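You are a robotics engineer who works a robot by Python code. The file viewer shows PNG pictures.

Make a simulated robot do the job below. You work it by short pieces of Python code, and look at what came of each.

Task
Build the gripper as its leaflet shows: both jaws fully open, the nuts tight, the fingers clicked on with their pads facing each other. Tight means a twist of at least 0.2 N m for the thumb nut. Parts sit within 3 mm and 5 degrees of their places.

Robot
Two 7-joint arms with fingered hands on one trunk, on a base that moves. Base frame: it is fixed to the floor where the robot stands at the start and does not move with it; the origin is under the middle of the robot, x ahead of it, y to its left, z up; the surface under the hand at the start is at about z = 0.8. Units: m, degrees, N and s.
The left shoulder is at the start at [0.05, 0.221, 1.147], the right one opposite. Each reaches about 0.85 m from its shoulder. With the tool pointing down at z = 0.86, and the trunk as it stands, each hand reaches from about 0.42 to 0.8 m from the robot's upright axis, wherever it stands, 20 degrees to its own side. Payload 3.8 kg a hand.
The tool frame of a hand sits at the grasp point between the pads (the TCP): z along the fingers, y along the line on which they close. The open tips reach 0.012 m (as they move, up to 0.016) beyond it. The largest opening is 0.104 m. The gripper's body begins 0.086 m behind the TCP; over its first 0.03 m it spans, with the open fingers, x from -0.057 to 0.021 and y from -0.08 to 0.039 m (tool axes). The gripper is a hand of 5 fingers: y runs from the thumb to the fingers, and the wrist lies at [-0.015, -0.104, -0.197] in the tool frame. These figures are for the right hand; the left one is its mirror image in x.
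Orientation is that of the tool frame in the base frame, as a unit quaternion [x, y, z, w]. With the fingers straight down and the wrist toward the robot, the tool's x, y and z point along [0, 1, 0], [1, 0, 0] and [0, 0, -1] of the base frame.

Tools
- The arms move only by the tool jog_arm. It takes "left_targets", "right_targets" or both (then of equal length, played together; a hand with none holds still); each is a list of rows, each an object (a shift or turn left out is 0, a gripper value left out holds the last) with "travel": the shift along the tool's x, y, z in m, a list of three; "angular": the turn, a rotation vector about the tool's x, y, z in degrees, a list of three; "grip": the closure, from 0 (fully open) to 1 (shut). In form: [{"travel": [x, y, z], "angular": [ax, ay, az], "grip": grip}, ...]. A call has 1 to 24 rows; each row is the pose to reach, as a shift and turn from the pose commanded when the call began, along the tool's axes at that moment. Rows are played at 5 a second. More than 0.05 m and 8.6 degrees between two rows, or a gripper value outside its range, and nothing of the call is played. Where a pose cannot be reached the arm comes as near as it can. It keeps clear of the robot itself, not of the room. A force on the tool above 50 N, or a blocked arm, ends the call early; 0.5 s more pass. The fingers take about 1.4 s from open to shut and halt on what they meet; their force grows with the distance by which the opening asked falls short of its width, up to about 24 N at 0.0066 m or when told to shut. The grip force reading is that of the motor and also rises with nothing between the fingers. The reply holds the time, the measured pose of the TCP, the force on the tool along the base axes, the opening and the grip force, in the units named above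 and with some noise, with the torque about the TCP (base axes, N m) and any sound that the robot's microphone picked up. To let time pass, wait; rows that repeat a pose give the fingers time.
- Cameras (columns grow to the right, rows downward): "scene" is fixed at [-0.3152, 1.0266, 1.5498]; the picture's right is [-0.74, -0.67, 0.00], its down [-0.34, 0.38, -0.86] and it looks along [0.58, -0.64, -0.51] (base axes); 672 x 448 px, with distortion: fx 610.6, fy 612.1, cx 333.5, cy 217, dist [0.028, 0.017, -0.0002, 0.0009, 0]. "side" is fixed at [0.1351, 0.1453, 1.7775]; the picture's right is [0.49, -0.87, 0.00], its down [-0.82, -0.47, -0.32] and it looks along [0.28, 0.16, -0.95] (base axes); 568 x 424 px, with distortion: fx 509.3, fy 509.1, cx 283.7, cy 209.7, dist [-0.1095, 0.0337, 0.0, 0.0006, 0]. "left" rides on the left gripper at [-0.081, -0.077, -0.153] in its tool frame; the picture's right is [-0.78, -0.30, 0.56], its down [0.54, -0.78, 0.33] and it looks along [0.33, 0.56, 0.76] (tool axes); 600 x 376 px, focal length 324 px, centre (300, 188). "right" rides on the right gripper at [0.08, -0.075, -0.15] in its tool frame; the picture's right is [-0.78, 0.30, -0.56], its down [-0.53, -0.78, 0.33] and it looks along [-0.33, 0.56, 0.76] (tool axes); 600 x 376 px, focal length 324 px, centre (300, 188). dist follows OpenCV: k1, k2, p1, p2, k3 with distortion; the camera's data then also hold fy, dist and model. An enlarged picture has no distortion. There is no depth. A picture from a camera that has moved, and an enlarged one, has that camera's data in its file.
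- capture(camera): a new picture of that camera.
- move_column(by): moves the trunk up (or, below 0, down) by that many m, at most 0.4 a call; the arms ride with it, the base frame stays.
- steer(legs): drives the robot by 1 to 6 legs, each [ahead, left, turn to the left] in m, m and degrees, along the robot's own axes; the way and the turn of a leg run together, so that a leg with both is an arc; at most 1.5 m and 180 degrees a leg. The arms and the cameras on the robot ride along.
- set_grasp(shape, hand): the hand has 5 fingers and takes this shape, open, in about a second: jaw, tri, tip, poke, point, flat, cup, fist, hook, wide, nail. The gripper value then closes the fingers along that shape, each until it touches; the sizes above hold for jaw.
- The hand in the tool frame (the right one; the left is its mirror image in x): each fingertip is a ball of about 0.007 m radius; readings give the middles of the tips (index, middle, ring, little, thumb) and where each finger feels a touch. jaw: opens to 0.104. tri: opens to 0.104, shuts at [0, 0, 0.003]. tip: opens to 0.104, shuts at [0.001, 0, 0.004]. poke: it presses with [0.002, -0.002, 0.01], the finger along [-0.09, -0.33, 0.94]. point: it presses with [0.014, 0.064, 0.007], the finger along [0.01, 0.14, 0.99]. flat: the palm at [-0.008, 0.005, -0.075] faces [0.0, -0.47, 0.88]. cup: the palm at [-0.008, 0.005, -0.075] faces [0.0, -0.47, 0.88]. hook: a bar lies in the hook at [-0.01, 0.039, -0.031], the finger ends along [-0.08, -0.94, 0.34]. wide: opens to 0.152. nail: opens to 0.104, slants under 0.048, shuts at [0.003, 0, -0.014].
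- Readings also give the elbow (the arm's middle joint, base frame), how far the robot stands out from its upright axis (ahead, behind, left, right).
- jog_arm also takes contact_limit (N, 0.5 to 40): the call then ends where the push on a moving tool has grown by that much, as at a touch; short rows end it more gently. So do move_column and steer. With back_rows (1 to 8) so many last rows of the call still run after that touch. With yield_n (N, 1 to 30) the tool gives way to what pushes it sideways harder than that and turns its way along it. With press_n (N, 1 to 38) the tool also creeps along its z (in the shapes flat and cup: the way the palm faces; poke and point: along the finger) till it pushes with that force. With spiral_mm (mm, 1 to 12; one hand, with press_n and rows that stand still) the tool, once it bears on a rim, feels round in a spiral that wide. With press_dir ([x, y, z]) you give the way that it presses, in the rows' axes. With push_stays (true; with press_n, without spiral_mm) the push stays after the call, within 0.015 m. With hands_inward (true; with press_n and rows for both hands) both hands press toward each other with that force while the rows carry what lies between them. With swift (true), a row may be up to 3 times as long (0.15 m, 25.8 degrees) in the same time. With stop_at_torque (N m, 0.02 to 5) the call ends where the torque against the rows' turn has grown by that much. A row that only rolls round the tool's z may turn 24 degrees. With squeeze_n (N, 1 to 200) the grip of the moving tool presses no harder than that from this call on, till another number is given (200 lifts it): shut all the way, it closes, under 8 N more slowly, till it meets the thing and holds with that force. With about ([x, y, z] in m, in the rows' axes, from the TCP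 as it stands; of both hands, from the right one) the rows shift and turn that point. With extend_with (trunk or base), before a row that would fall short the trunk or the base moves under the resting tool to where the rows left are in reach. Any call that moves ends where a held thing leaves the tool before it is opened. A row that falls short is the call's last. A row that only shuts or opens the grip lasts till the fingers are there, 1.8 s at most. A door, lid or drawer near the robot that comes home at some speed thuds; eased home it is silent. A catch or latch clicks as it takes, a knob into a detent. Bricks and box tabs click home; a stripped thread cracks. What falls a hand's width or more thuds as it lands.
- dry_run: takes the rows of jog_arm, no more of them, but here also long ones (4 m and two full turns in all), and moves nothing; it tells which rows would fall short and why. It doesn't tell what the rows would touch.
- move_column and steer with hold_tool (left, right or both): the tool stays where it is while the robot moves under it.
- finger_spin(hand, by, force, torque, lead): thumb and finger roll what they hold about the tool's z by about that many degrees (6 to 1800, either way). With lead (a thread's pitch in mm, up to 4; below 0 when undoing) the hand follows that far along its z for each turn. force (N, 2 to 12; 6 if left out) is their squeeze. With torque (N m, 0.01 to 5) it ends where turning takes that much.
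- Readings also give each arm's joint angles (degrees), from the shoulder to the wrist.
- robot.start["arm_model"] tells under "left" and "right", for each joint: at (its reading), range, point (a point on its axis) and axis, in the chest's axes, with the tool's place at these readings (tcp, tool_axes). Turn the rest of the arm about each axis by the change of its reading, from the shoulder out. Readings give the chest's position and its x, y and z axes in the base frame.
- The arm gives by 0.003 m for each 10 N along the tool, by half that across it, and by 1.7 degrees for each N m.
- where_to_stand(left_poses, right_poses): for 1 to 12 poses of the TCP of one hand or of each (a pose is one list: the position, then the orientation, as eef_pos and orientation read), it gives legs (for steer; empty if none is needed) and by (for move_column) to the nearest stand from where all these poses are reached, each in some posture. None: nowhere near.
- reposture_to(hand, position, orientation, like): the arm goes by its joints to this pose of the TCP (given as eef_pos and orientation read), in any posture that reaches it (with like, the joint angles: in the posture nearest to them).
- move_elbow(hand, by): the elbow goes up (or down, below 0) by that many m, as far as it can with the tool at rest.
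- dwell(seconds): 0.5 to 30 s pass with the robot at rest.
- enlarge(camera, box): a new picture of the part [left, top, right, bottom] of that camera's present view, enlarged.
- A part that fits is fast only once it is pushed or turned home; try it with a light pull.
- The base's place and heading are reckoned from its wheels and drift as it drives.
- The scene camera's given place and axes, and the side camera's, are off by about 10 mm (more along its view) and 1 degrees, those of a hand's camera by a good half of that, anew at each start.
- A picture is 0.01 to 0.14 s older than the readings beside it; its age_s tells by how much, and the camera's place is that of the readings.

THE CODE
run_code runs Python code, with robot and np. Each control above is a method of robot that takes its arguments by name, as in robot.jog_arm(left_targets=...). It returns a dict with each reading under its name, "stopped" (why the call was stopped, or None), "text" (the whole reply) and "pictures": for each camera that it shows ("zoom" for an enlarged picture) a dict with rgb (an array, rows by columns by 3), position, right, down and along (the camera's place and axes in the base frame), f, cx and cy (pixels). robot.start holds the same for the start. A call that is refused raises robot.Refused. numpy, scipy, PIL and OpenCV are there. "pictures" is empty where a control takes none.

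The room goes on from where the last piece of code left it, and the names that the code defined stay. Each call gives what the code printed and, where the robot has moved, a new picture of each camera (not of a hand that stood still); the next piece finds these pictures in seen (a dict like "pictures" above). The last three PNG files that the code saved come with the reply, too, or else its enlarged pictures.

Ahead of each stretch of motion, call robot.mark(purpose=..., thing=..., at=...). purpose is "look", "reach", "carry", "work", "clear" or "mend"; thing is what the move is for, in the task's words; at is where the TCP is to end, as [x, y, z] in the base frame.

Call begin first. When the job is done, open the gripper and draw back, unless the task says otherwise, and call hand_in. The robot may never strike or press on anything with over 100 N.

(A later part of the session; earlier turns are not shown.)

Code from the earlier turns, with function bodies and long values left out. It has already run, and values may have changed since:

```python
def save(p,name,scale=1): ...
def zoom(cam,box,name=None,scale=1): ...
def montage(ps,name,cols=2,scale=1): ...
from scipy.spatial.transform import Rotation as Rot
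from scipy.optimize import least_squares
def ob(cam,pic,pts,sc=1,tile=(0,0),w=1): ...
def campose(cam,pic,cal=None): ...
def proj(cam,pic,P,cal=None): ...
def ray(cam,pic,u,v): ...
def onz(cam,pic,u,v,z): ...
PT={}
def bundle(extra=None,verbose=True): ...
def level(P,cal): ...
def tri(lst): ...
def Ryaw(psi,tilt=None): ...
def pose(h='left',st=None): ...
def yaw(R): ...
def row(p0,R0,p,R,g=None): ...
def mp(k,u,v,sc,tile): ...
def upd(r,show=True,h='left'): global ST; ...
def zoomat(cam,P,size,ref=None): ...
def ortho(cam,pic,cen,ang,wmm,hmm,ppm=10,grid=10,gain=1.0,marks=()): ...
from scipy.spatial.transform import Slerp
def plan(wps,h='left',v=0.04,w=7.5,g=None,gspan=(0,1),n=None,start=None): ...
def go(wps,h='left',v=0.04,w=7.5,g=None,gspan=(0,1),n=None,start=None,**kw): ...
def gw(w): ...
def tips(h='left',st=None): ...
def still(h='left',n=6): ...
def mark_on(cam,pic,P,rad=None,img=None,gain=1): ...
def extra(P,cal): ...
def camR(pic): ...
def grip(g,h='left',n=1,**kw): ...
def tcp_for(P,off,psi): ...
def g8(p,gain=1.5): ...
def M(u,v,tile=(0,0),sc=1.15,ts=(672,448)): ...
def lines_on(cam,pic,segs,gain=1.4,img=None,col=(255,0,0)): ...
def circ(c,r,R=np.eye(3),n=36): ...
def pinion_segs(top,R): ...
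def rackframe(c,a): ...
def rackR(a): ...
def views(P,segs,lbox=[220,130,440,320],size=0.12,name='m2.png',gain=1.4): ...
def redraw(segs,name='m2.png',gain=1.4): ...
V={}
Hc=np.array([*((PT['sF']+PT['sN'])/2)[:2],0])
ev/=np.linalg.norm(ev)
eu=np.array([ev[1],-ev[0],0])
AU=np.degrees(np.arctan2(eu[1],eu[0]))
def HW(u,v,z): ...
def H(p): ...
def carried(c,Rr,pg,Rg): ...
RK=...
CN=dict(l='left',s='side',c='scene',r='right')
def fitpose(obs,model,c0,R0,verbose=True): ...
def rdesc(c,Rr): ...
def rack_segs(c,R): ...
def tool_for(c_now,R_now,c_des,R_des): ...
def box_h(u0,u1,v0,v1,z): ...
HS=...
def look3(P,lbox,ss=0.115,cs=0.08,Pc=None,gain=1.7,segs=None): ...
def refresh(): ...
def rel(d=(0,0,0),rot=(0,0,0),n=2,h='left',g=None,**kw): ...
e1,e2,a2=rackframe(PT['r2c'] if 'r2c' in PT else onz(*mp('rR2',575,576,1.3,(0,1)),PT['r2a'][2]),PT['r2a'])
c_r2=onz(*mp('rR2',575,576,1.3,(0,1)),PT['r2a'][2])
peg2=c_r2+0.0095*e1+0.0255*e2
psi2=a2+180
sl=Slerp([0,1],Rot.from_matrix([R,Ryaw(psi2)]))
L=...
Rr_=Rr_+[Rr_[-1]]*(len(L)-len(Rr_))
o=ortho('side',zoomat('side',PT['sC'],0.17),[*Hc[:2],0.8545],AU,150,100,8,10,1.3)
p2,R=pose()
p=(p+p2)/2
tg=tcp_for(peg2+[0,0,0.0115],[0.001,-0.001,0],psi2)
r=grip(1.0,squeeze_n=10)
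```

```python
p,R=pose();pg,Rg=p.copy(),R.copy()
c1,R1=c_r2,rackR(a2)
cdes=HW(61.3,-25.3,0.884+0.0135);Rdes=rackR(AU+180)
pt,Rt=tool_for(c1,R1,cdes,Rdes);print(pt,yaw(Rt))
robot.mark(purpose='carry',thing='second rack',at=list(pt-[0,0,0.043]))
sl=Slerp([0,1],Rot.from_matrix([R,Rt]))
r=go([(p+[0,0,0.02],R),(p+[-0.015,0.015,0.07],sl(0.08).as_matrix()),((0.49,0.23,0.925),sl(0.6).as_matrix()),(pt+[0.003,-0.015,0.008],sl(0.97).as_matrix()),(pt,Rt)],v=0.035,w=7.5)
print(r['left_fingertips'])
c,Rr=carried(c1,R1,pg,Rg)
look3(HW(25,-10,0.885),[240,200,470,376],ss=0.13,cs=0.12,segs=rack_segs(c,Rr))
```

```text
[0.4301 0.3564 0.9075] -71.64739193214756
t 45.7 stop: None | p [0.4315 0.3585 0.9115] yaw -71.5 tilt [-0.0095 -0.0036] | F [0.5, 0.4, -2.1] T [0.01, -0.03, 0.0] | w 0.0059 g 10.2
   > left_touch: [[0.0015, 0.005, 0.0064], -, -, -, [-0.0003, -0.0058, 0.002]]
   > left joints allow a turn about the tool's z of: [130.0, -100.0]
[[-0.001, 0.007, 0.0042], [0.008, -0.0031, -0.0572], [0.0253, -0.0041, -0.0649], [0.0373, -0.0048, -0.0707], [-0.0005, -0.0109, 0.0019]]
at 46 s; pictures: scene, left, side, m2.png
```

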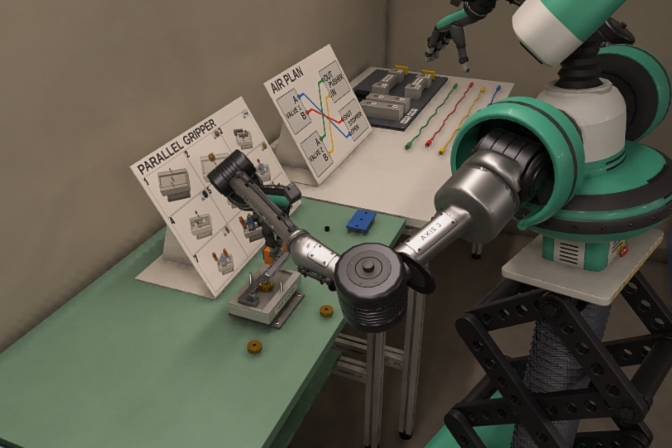

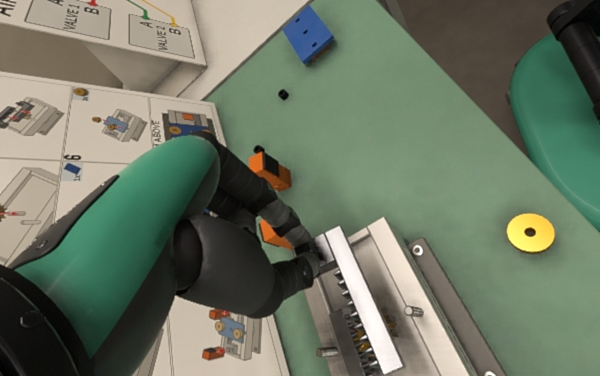

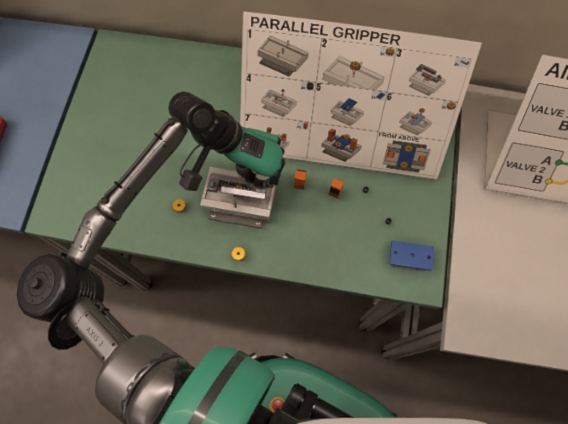

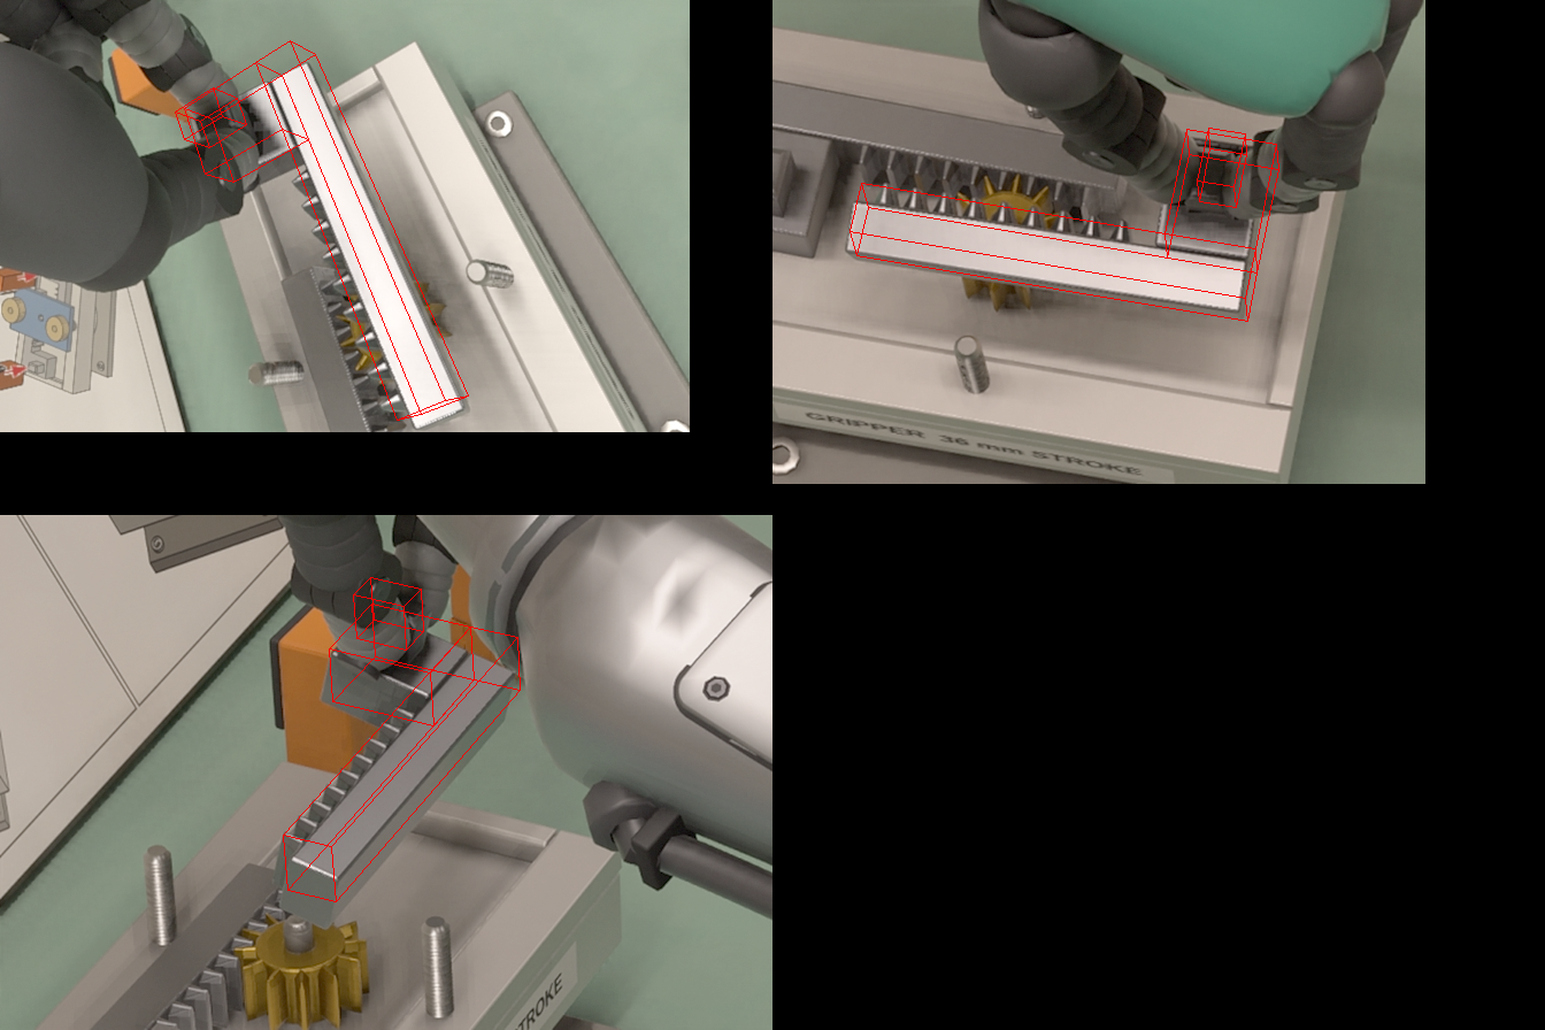

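```python
c2,R2=fitpose([('l','c',309,62),('l','a',461,409),('l','b',415,428),('s','c',1239,310),('s','a',847,250),('s','b',855,204),('c','c',515,678),('c','a',332,876),('c','b',292,859),('c','e',333,653),('c','eB',321,701)],RK,c,Rr)
rdesc(c2,R2);p,R=pose();print('peg in tool',R.T@(c2+R2@[0.0095,0.0255,0.008]-p))
for n in ('c','cB','a','aB','bB','dB'): print(n,H(c2+R2@np.array(RK[n])/1000))
redraw(rack_segs(c2,R2))
cdes=HW(61.0,-25.2,0.858+0.0135);Rdes=rackR(AU+180)
pt,Rt=tool_for(c2,R2,cdes,Rdes);print(pt,yaw(Rt),Rt[:,2])
for nm,q in dict(little=[0.058,0.02,-0.04],knuckle=[0.058,0.04,-0.09],body=[0.057,-0.08,-0.116],wrist=[0.015+0.04,-0.104,-0.197]).items():
    w=pt-[0,0,0.017]+Rt@q;print(nm,w,'to leaflet',((np.array([0.507,0.461,0.8])-w)@np.array([0.929*0.866,0.371*0.866,-0.5])))
print(robot.dry_run(left_targets=[row(p,R,pt,Rt),row(p,R,pt-[0,0,0.017],Rt)])['text'])
```

```text
res [ 0.2 -1.2  1.2 -0.5  0.  -0.4  0.1  0.2 -0.5 -0.8 -0.1 -1.7 -0.  -0.1  0.5  1.  -0.8 -0.3 -0.2 -0.  -0.6  0.1]
corner [0.4106 0.3442 0.8928] yaw 109.7 pitch(tip up) 1.7 roll(block up) 14.9
peg in tool [-0.002  -0.0026  0.0042]
c [ 58.0363 -23.0847 892.7743]
cB [ 57.5947 -19.6189 879.7342]
a [-25.615  -24.5693 895.2128]
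aB [-26.0566 -21.1035 882.1728]
bB [-26.1628 -10.4739 885.0015]
dB [ 57.2568  14.2024 888.7348]
[0.4343 0.3564 0.8831] -72.01376057558615 [-0.2435 -0.1133 -0.9633]
little [0.5035 0.3587 0.8898] to leaflet 0.08060644176150339
knuckle [0.5218 0.3454 0.9387] to leaflet 0.09455147171223241
body [0.4902 0.4621 0.9599] to leaflet 0.09311798192164282
wrist [0.5007 0.4935 1.0377] to leaflet 0.11346651036874772
every row is in reach
left fingertips at the last pose, as now bent (base frame): [[0.434, 0.347, 0.86], [0.454, 0.366, 0.917], [0.471, 0.373, 0.92], [0.483, 0.379, 0.922], [0.429, 0.365, 0.862]]
at 46 s; pictures: scene, side, m2.png
```

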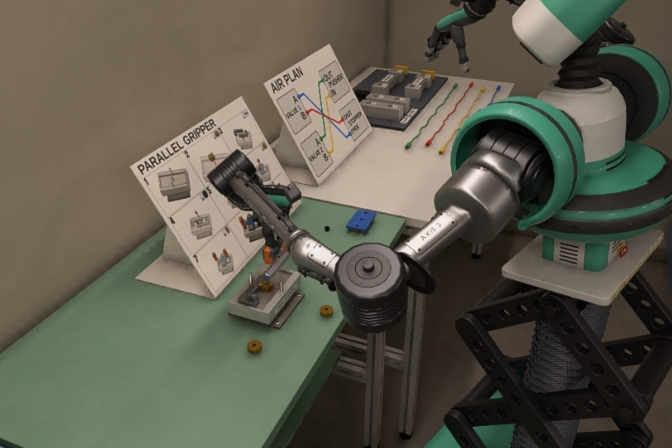

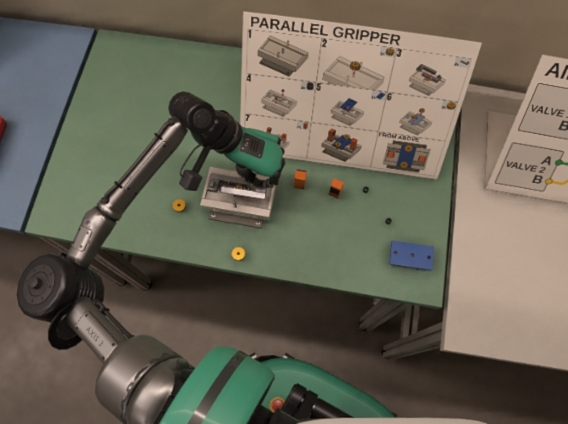

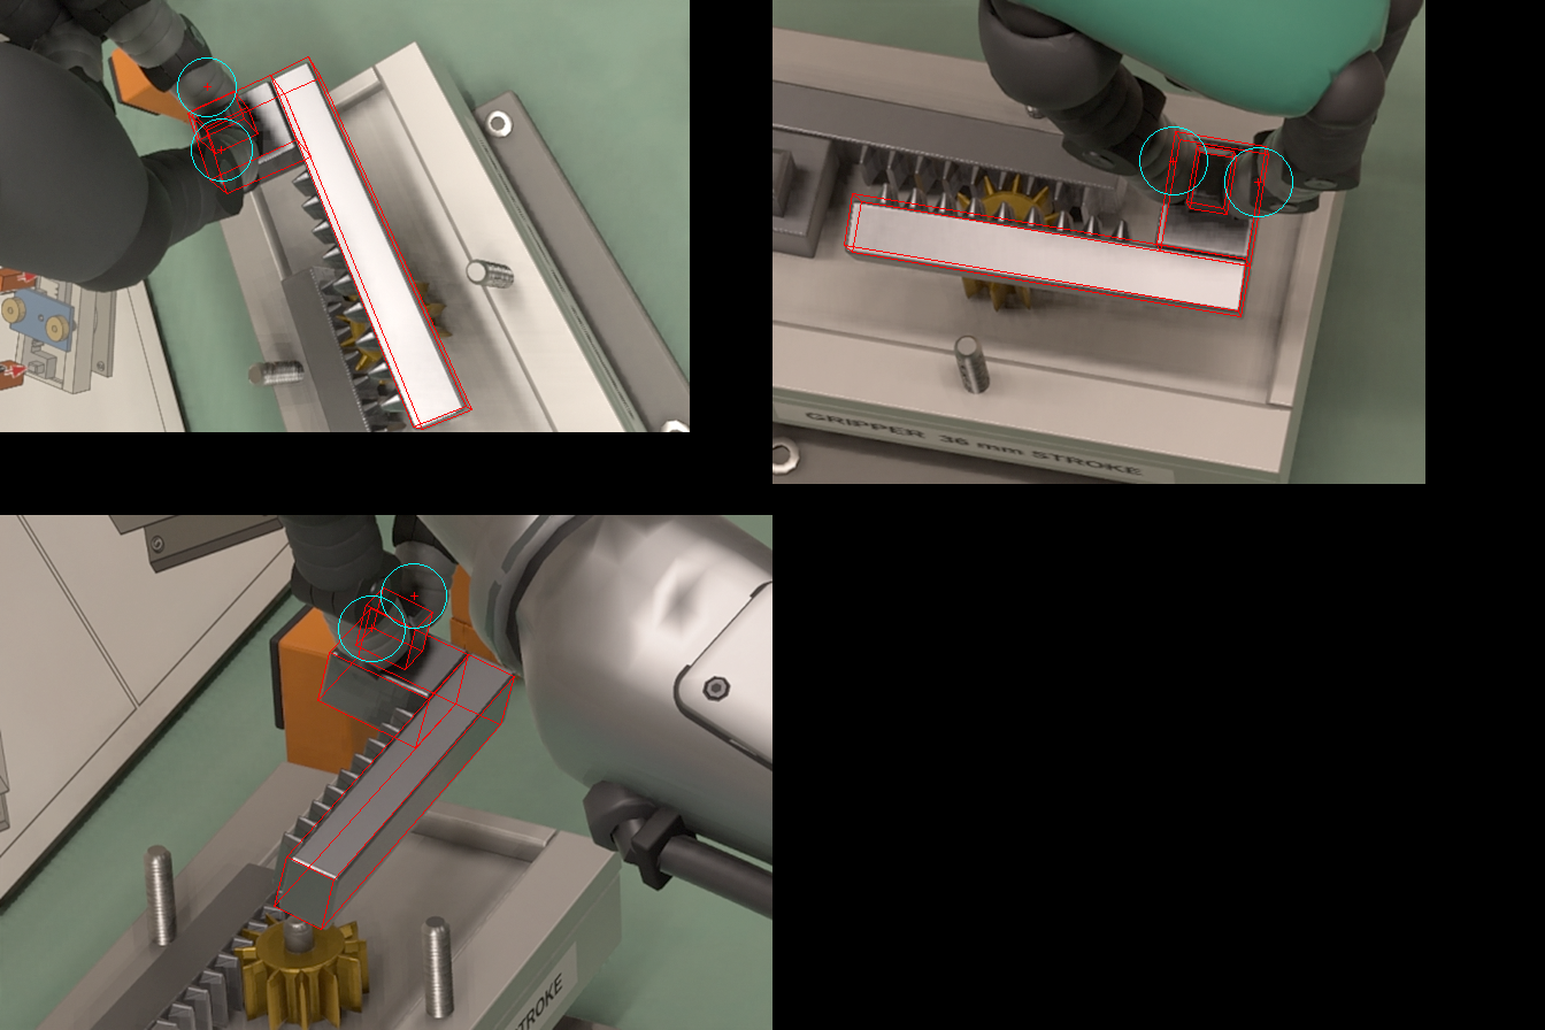

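```python
Rdes=Rot.from_rotvec(-eu*np.radians(3.0)).as_matrix()@rackR(AU+180);cdes=HW(61.0,-25.0,0.8595+0.0135);rdesc(cdes,Rdes)
pt,Rt=tool_for(c2,R2,cdes,Rdes);p,R=pose();pg,Rg=p.copy(),R.copy()
r=go([(pt+[0,0,0.012],Rt),(pt,Rt)],v=0.009,w=6.5);print(r['left_fingertips'])
c,Rr=carried(c2,R2,pg,Rg)
look3(HW(25,-10,0.865),[240,200,470,376],ss=0.13,cs=0.12,segs=rack_segs(c,Rr))
```

```text
corner [0.4097 0.3408 0.873 ] yaw 108.7 pitch(tip up) -0.0 roll(block up) -3.0
t 47.3 stop: None | p [0.4352 0.3552 0.8807] yaw -72.1 tilt [-0.292  -0.1271] | F [-0.8, 0.3, -1.8] T [-0.01, -0.06, 0.0] | w 0.0059 g 10.2
   > left_touch: [[0.0016, 0.0054, 0.0076], -, -, -, [-0.0003, -0.0057, 0.0022]]
   > left joints allow a turn about the tool's z of: [100.0, -230.0]
[[-0.001, 0.007, 0.0042], [0.008, -0.0031, -0.0572], [0.0253, -0.0041, -0.0649], [0.0373, -0.0048, -0.0707], [0.0004, -0.0112, 0.0021]]
at 47 s; pictures: scene, left, side, m2.png
```

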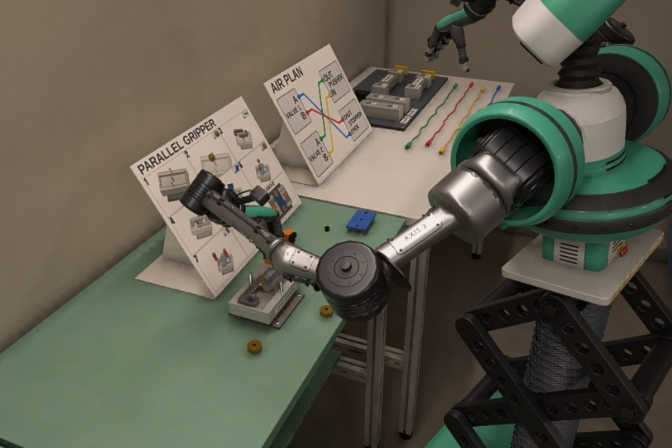

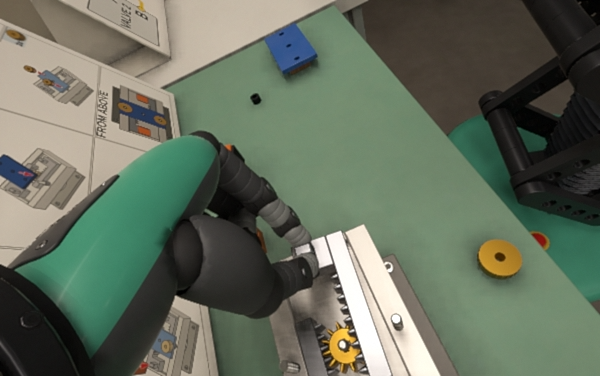

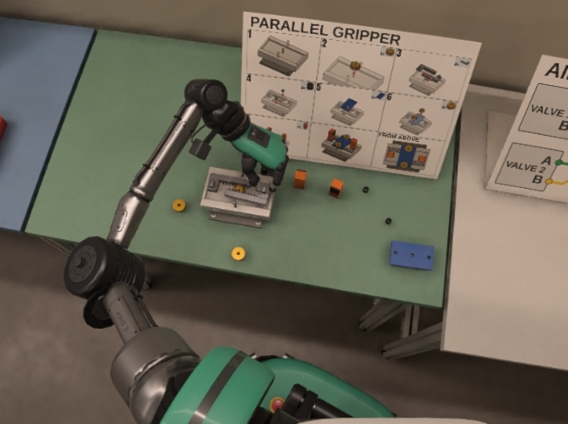

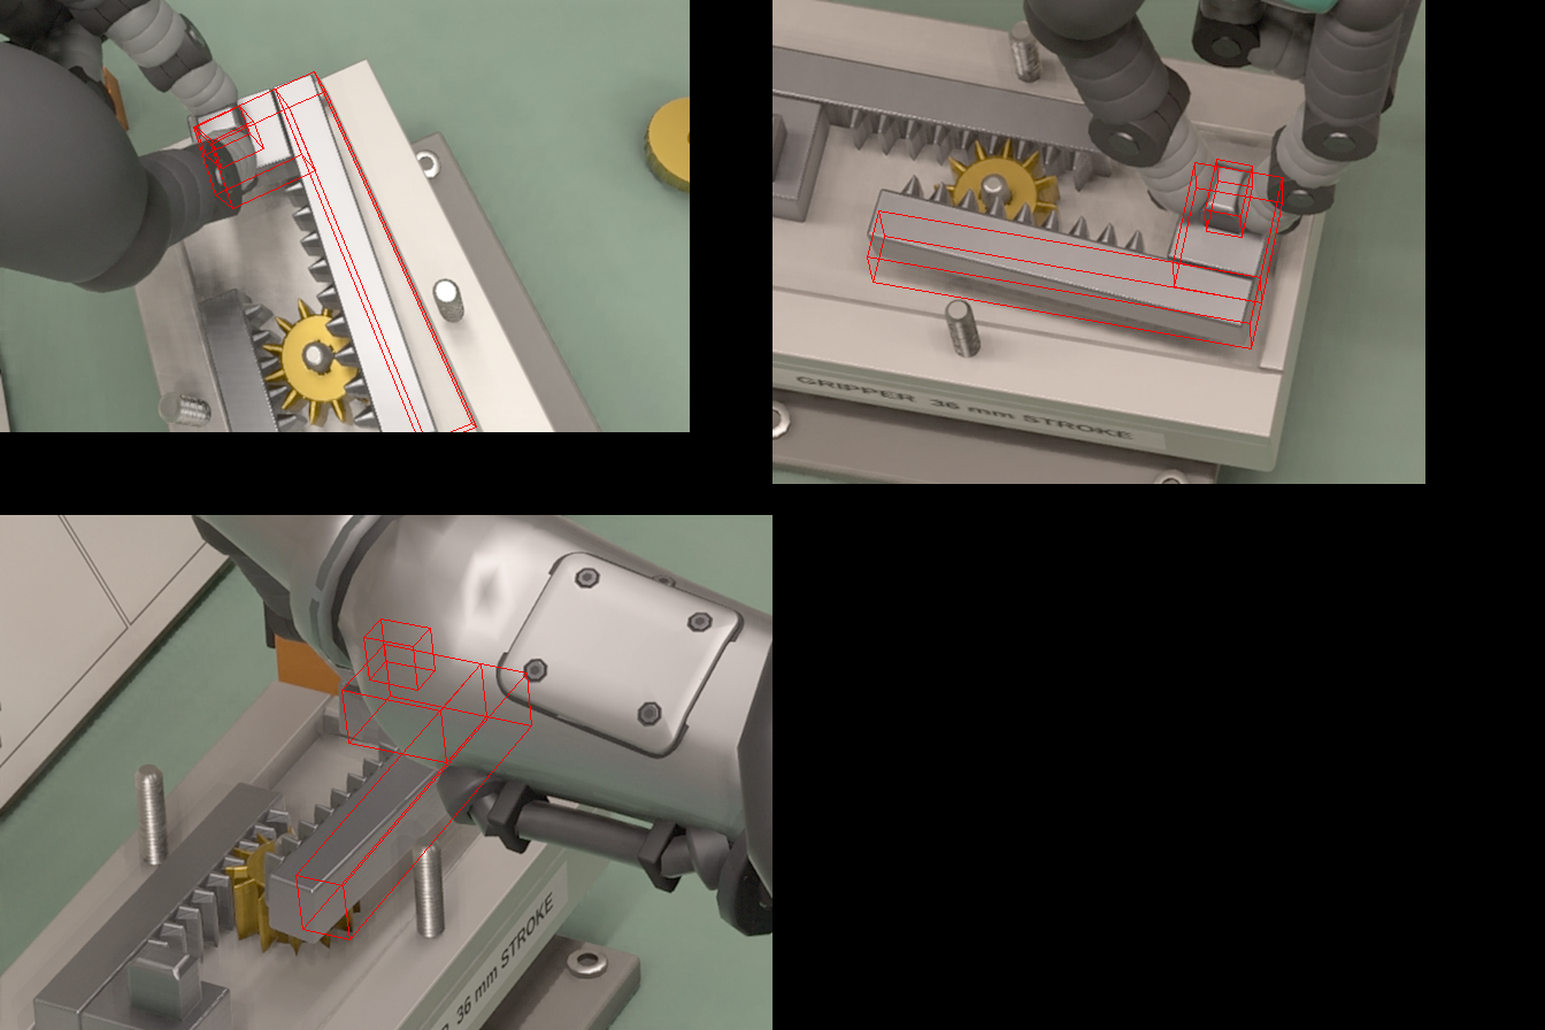

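```python
c3,R3=fitpose([('l','c',314,73),('s','c',1241,325),('s','a',868,234),('s','b',882,190),('c','a',313,891),('c','b',269,873),('c','aB',313,943)],dict(RK,g=(19.2,11,0)),c,Rr)
c3,R3=fitpose([('l','c',314,73),('l','g',291,160),('s','c',1241,325),('s','a',868,234),('s','b',882,190),('s','g',1169,257),('c','a',313,891),('c','b',269,873),('c','aB',313,943),('c','bB',270,925)],dict(RK,g=(19.2,11,0)),c,Rr)
rdesc(c3,R3);p,R=pose();print('peg in tool',R.T@(c3+R3@[0.0095,0.0255,0.008]-p))
for n in ('c','cB','a','aB','bB','dB'): print(n,H(c3+R3@np.array(RK[n])/1000))
redraw(rack_segs(c3,R3)+HS)
```

```text
res [ 1.   0.2  0.1 -0.6 -0.  -0.1  0.2 -0.7  0.2  0.4  0.3  0.1  0.2 -0.3]
res [ 0.9  0.8  1.8 -0.3  0.3 -0.5 -0.  -0.2  0.2 -0.7  0.1 -0.6  0.2  0.2  0.2  0.2  0.4 -0.1 -0.1 -0.1]
corner [0.409  0.3412 0.8717] yaw 104.1 pitch(tip up) -2.1 roll(block up) 4.2
peg in tool [-0.0038 -0.0029  0.0007]
c [ 60.4104 -25.53   871.693 ]
cB [ 60.9777 -24.5856 858.238 ]
a [-22.9647 -18.821  868.6487]
aB [-22.3974 -17.8766 855.1937]
bB [-21.5466  -6.939  855.9972]
dB [ 63.6848  10.2157 860.7948]
at 47 s; pictures: m2.png
```

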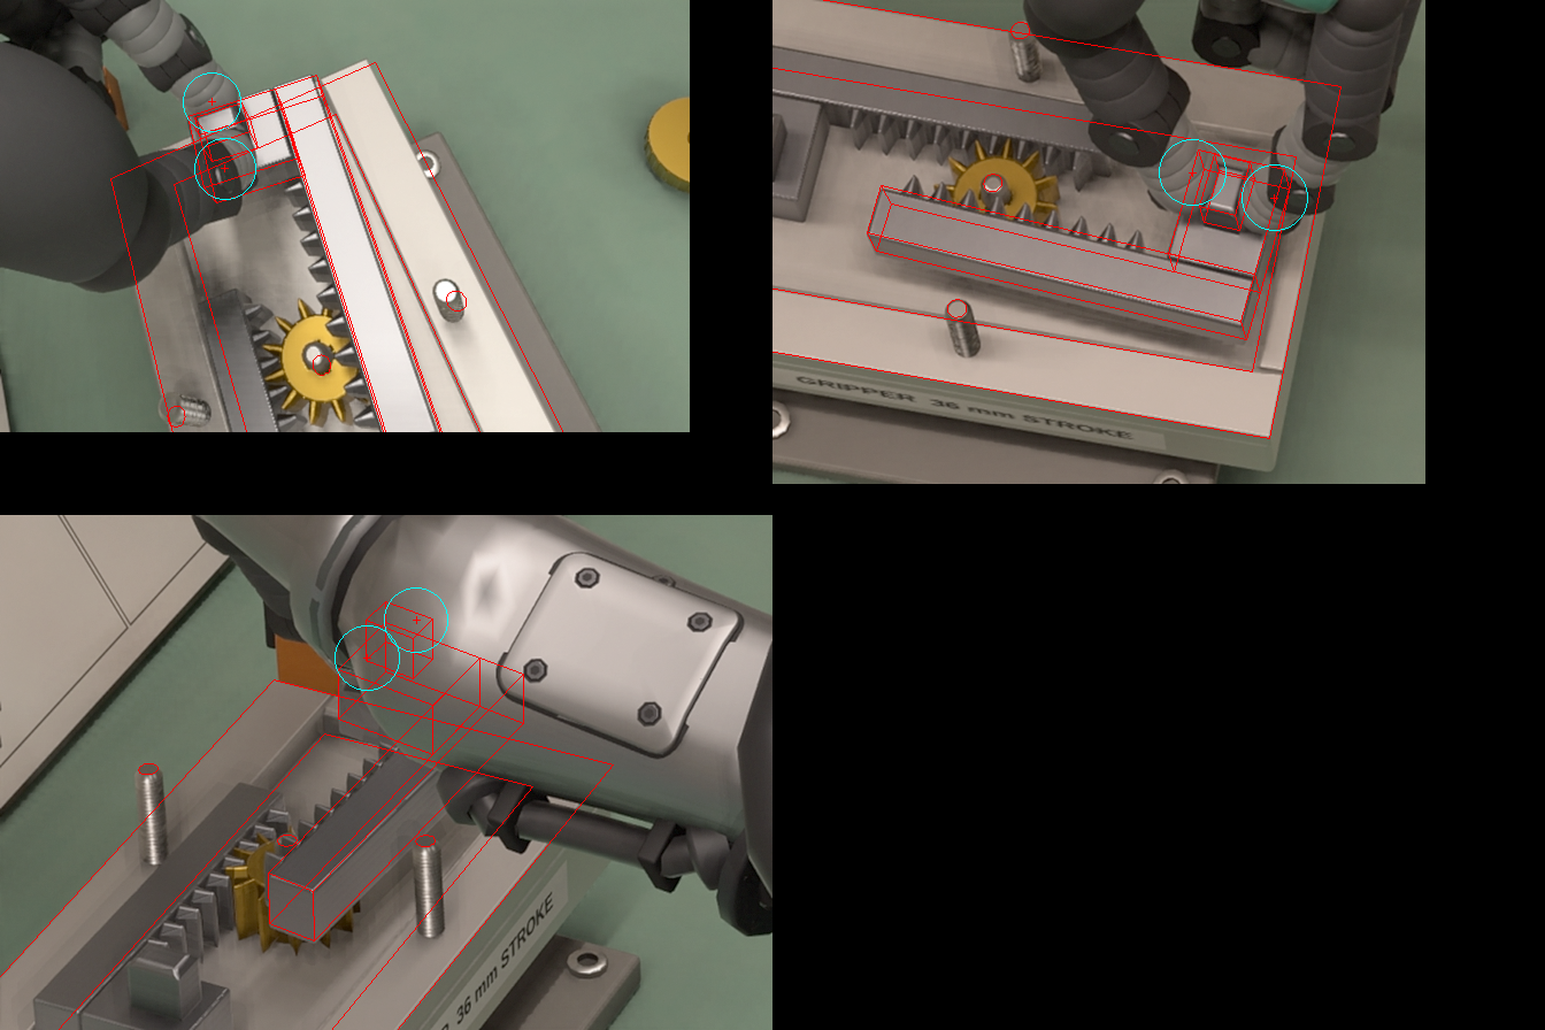

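```python
Rdes=Rot.from_rotvec(-eu*np.radians(1.5)).as_matrix()@Rot.from_rotvec(ev*np.radians(0.7)).as_matrix()@rackR(AU+180+2.2);cdes=HW(61.0,-25.3,0.8505+0.0135);rdesc(cdes,Rdes)
pt,Rt=tool_for(c3,R3,cdes,Rdes);p,R=pose();pg,Rg=p.copy(),R.copy();print(pt-p)
rows=[row(p,R,pt+[0,0,0.0085],Rt),row(p,R,pt+[0,0,0.0075],Rt),row(p,R,pt+[0,0,0.0035],Rt),row(p,R,pt,Rt)]
robot.mark(purpose='work',thing='second rack',at=list(pt-[0,0,0.009]))
r=upd(robot.jog_arm(left_targets=rows,contact_limit=5));print(r['left_fingertips'])
c,Rr=carried(c3,R3,pg,Rg)
look3(HW(25,-10,0.86),[240,200,470,376],ss=0.13,cs=0.12,segs=rack_segs(c,Rr))
```

```text
corner [0.4094 0.3407 0.864 ] yaw 110.9 pitch(tip up) 0.8 roll(block up) -1.5
[-0.0006  0.0024 -0.0102]
Traceback (most recent call last):
  File "code48", line 6, in <module>
    r=upd(robot.jog_arm(left_targets=rows,contact_limit=5));print(r['left_fingertips'])
          ~~~~~~~~~~~~~^^^^^^^^^^^^^^^^^^^^^^^^^^^^^^^^^^^
Refused: row 1 steps farther than a row can; nothing moved
at 47 s; pictures: scene, side
```

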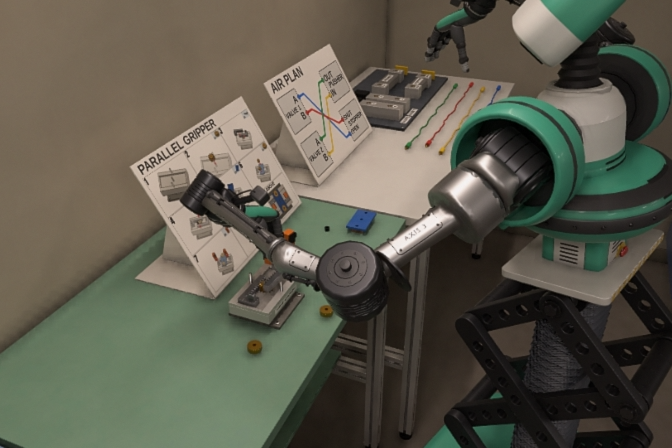

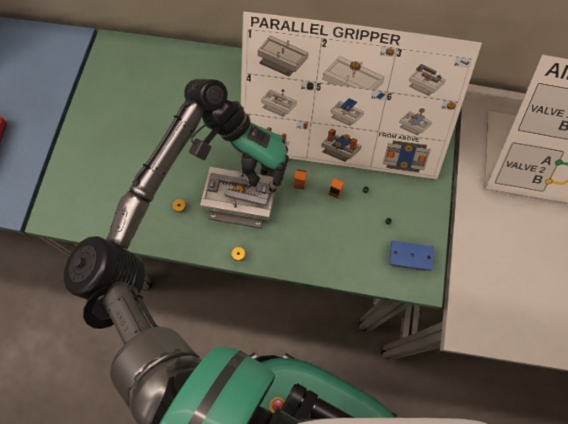

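```python
sl=Slerp([0,1],Rot.from_matrix([R,Rt]))
rows=[row(p,R,0.4*p+0.6*(pt+[0,0,0.0095]),sl(0.6).as_matrix()),row(p,R,pt+[0,0,0.008],Rt),row(p,R,pt+[0,0,0.004],Rt),row(p,R,pt,Rt)]
r=upd(robot.jog_arm(left_targets=rows));print(r['left_fingertips'])
c,Rr=carried(c3,R3,pg,Rg)
look3(HW(25,-10,0.86),[240,200,470,376],ss=0.13,cs=0.12,segs=rack_segs(c,Rr))
```

```text
t 48.5 stop: None | p [0.4333 0.3569 0.8701] yaw -65.4 tilt [-0.3766 -0.1452] | F [0.2, 0.2, -0.4] T [0.01, 0.03, 0.01] | w 0.0059 g 9.7
   > left_touch: [[-0.0017, 0.0019, 0.0029], -, -, -, [0.002, -0.0067, 0.0046]]
   > left joints allow a turn about the tool's z of: [40.0, -230.0]
[[-0.001, 0.007, 0.0042], [0.008, -0.0031, -0.0572], [0.0253, -0.0041, -0.0649], [0.0373, -0.0048, -0.0707], [0.0004, -0.0112, 0.0021]]
at 48 s; pictures: scene, left, side, m2.png
```

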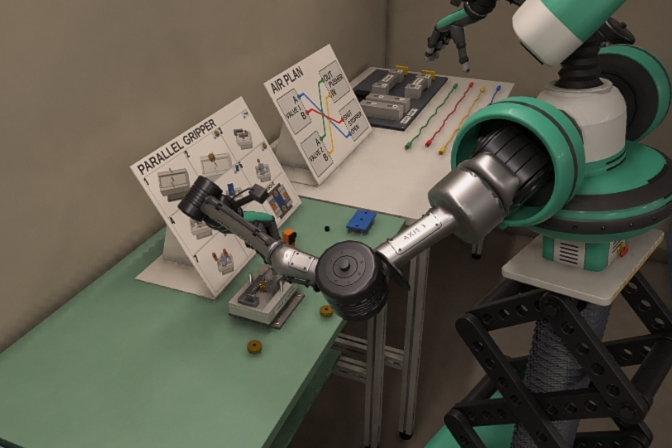

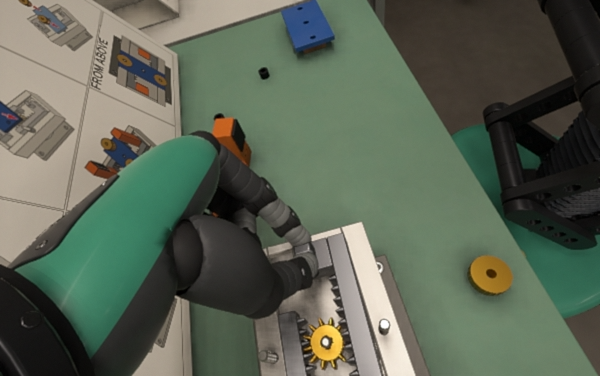

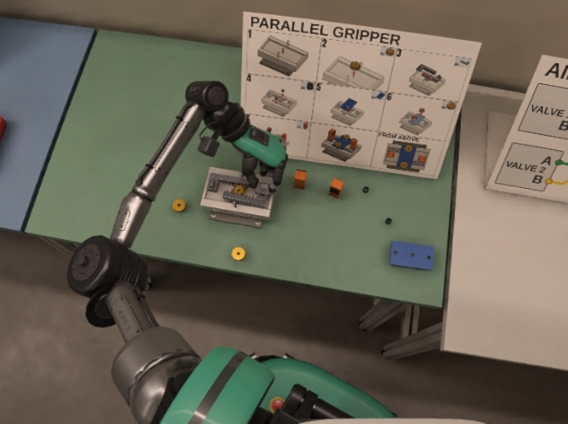

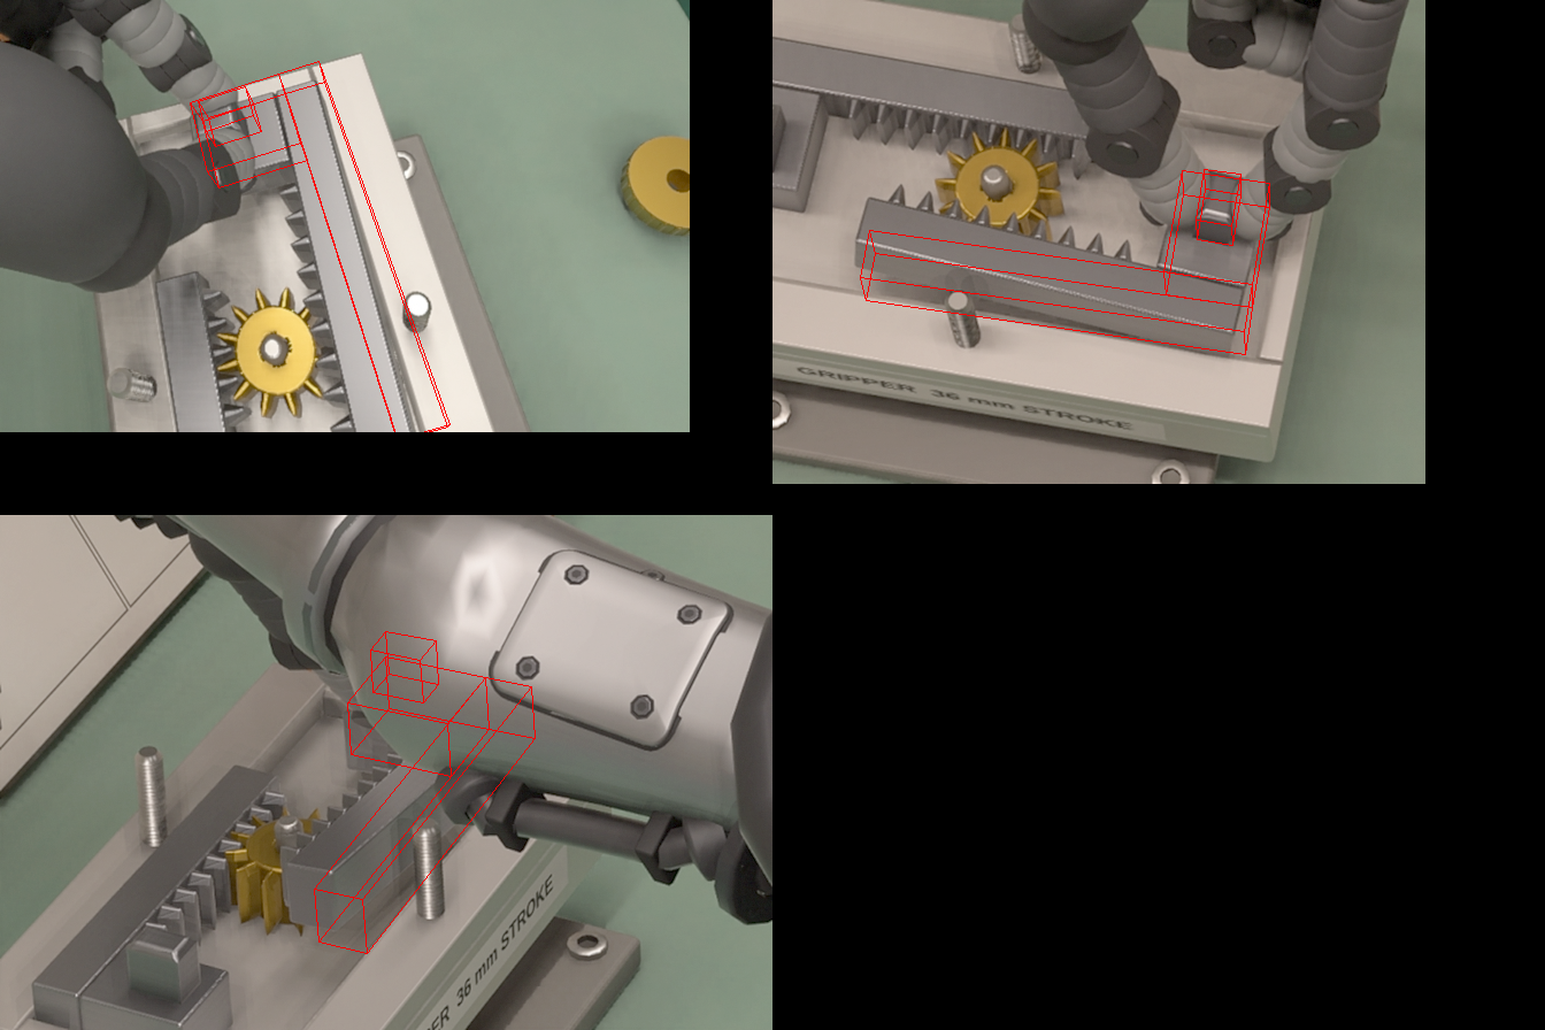

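```python
c4,R4=fitpose([('s','c',1232,332),('s','a',857,239),('s','b',869,197),('s','g',1158,264),('s','aB',855,267),('c','a',332,871),('c','b',286,864),('c','bB',296,919)],dict(RK,g=(19.2,11,0)),c,Rr)
rdesc(c4,R4);p,R=pose();print('peg in tool',R.T@(c4+R4@[0.0095,0.0255,0.008]-p))
for n in ('c','cB','a','aB','bB','dB'): print(n,H(c4+R4@np.array(RK[n])/1000))
redraw(rack_segs(c4,R4)+HS)
V['l2']=zoom('left',[290,290,410,376]);V['c2']=zoomat('scene',HW(0,-15,0.86),0.06)
montage([g8(V['l2']),g8(V['c2'],1.8)],'m3.png',2,1.15)
```

```text
res [ 0.2 -0.2 -0.7 -0.  -0.  -0.1  0.1  0.4  0.2  0.2 -0.2  0.1  0.2 -0.2 -0.2  0.1]
corner [0.4056 0.3416 0.8684] yaw 105.4 pitch(tip up) 2.5 roll(block up) -7.6
peg in tool [-0.005  -0.0027 -0.0012]
c [ 58.8728 -28.5992 868.3537]
cB [ 58.1949 -30.3606 854.9863]
a [-24.6141 -23.8443 871.9612]
aB [-25.292  -25.6056 858.5938]
bB [-24.7351 -14.7175 857.1309]
dB [ 59.9669   4.2833 850.3317]
at 48 s; pictures: m2.png, m3.png
```

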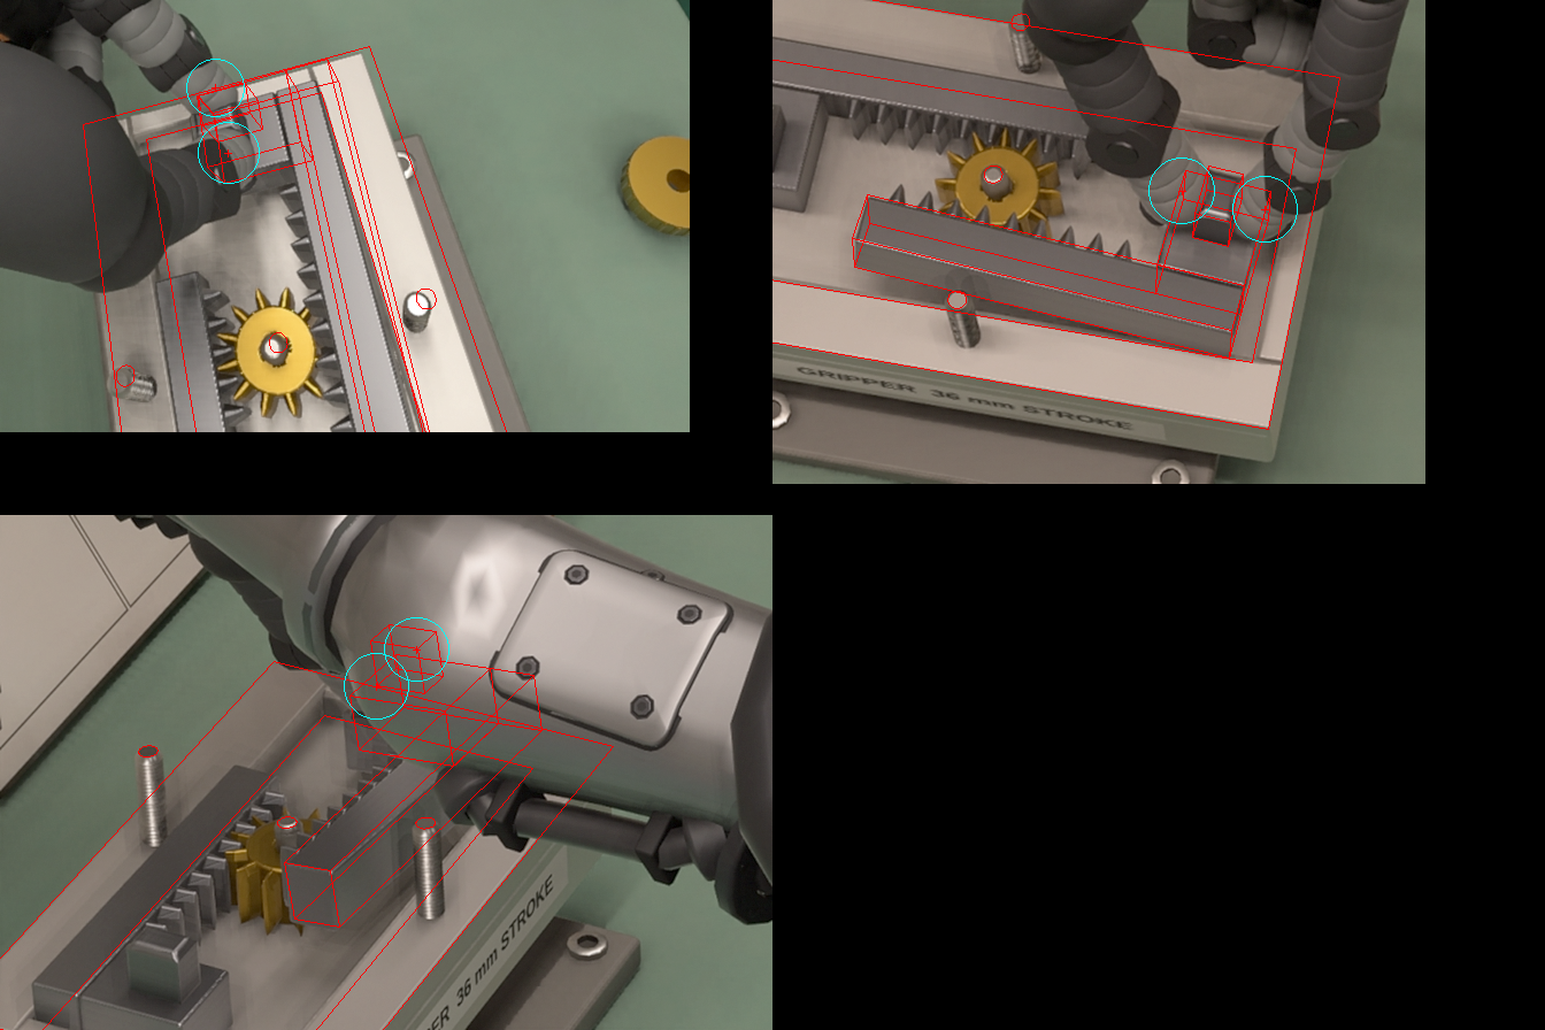

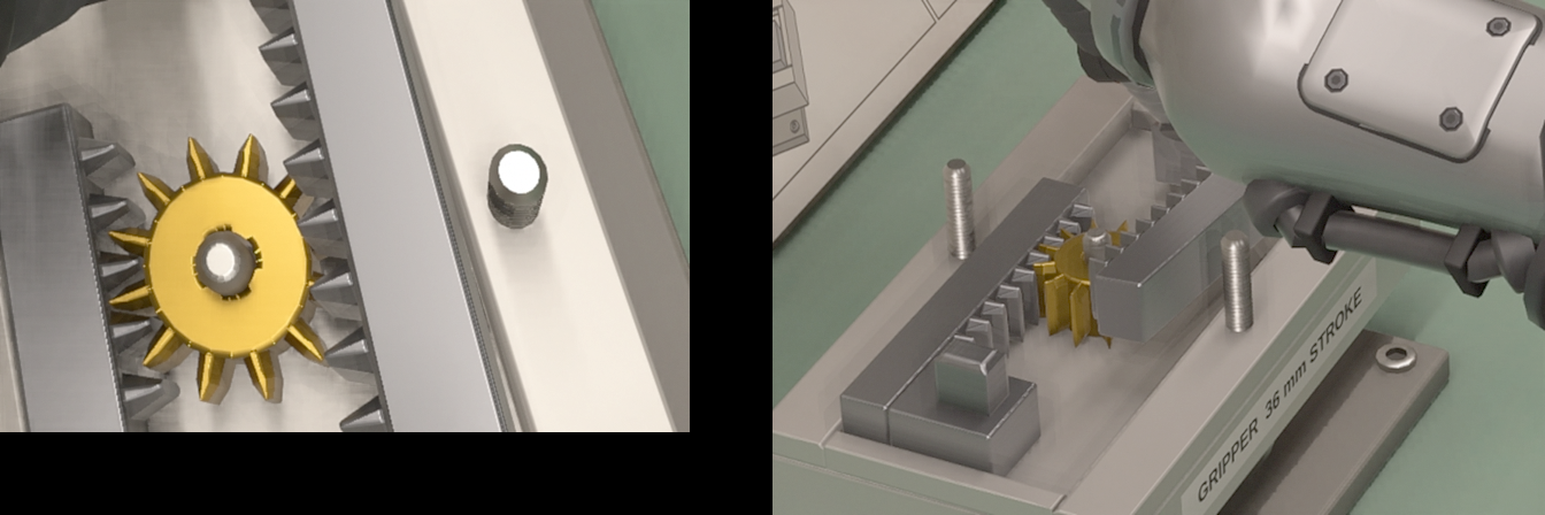

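```python
def tie(pic,obs,cam='left'):
    """returns a copy of pic whose pose is corrected to match known points: obs=(P,u,v)"""
    R0=camR(pic)
    def mk(x):
        q=dict(pic);Rn=Rot.from_rotvec(x[3:]).as_matrix()@R0
        q['position']=pic['position']+x[:3];q['right'],q['down'],q['along']=Rn.T;return q
    def res(x):
        q=mk(x);r=[]
        for P,u,v in obs: r+=list((proj(cam,q,P)-[u,v])/q['f']*np.linalg.norm(P-q['position'])/0.0002)
        return np.array(r+list(x[:3]/0.002)+list(x[3:]/0.005))
    s=least_squares(res,np.zeros(6),x_scale=0.001);print('tie',s.x[:3]*1000,np.degrees(s.x[3:]),'res mm',np.round(s.fun[:-6]*0.2,1))
    return mk(s.x)
V['l']=tie(V['l'],[(PT['sN'],*M(418,304)),(PT['sC'],*M(272,349)),(PT['sF'],*M(121,381)),(PT['hNR'],*M(360,55))])
RK2=dict(RK,g=(19.2,11,0),h=(0,11,0))
c4,R4=fitpose([('l','c',316,82),('l','h',275,94),('l','g',290,162),('s','c',1232,332),('s','a',857,239),('s','b',869,197),('s','g',1158,264),('s','aB',855,267),('c','a',332,871),('c','b',286,864),('c','bB',296,919)],RK2,c,Rr)
rdesc(c4,R4);p,R=pose();print('peg in tool',R.T@(c4+R4@[0.0095,0.0255,0.008]-p))
for n in ('c','cB','a','aB','bB','dB'): print(n,H(c4+R4@np.array(RK[n])/1000))
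print('teeth bottom tips',[np.round(H(c4+R4@np.array([27.3+6.283*k,15.3,-13.5])/1000),1) for k in (4,5,6)])
redraw(rack_segs(c4,R4)+HS)
save(ortho('left',V['l'],HW(20,0,0.8545),AU,100,76,11,5,1.2),'m3.png')
```

```text
tie [-1.2133 -0.369   2.3144] [-0.1323  0.1579 -0.2537] res mm [-0.1  0.1  0.  -0.2 -0.1  0.1  0.1 -0. ]
res [-0.4 -0.2 -0.1  0.1  0.1 -0.4  0.6  0.1 -0.4  0.  -0.2 -0.2  0.2  0.6 -0.6  0.1 -0.  -0.1  0.1 -0.2 -0.8  0.8]
corner [0.4077 0.3426 0.861 ] yaw 107.0 pitch(tip up) 7.5 roll(block up) -7.7
peg in tool [-0.0003 -0.0029  0.0039]
c [ 58.6162 -26.2798 861.043 ]
cB [ 56.813  -28.0638 847.7835]
a [-24.3286 -23.868  871.9986]
aB [-26.1318 -25.652  858.7391]
bB [-26.0108 -14.7531 857.2562]
dB [ 57.1981   6.6146 843.0652]
teeth bottom tips [array([  5. , -11.4, 852.6]), array([ -1.2, -11.2, 853.4]), array([ -7.4, -11. , 854.2])]
at 48 s; pictures: m2.png, m3.png
```

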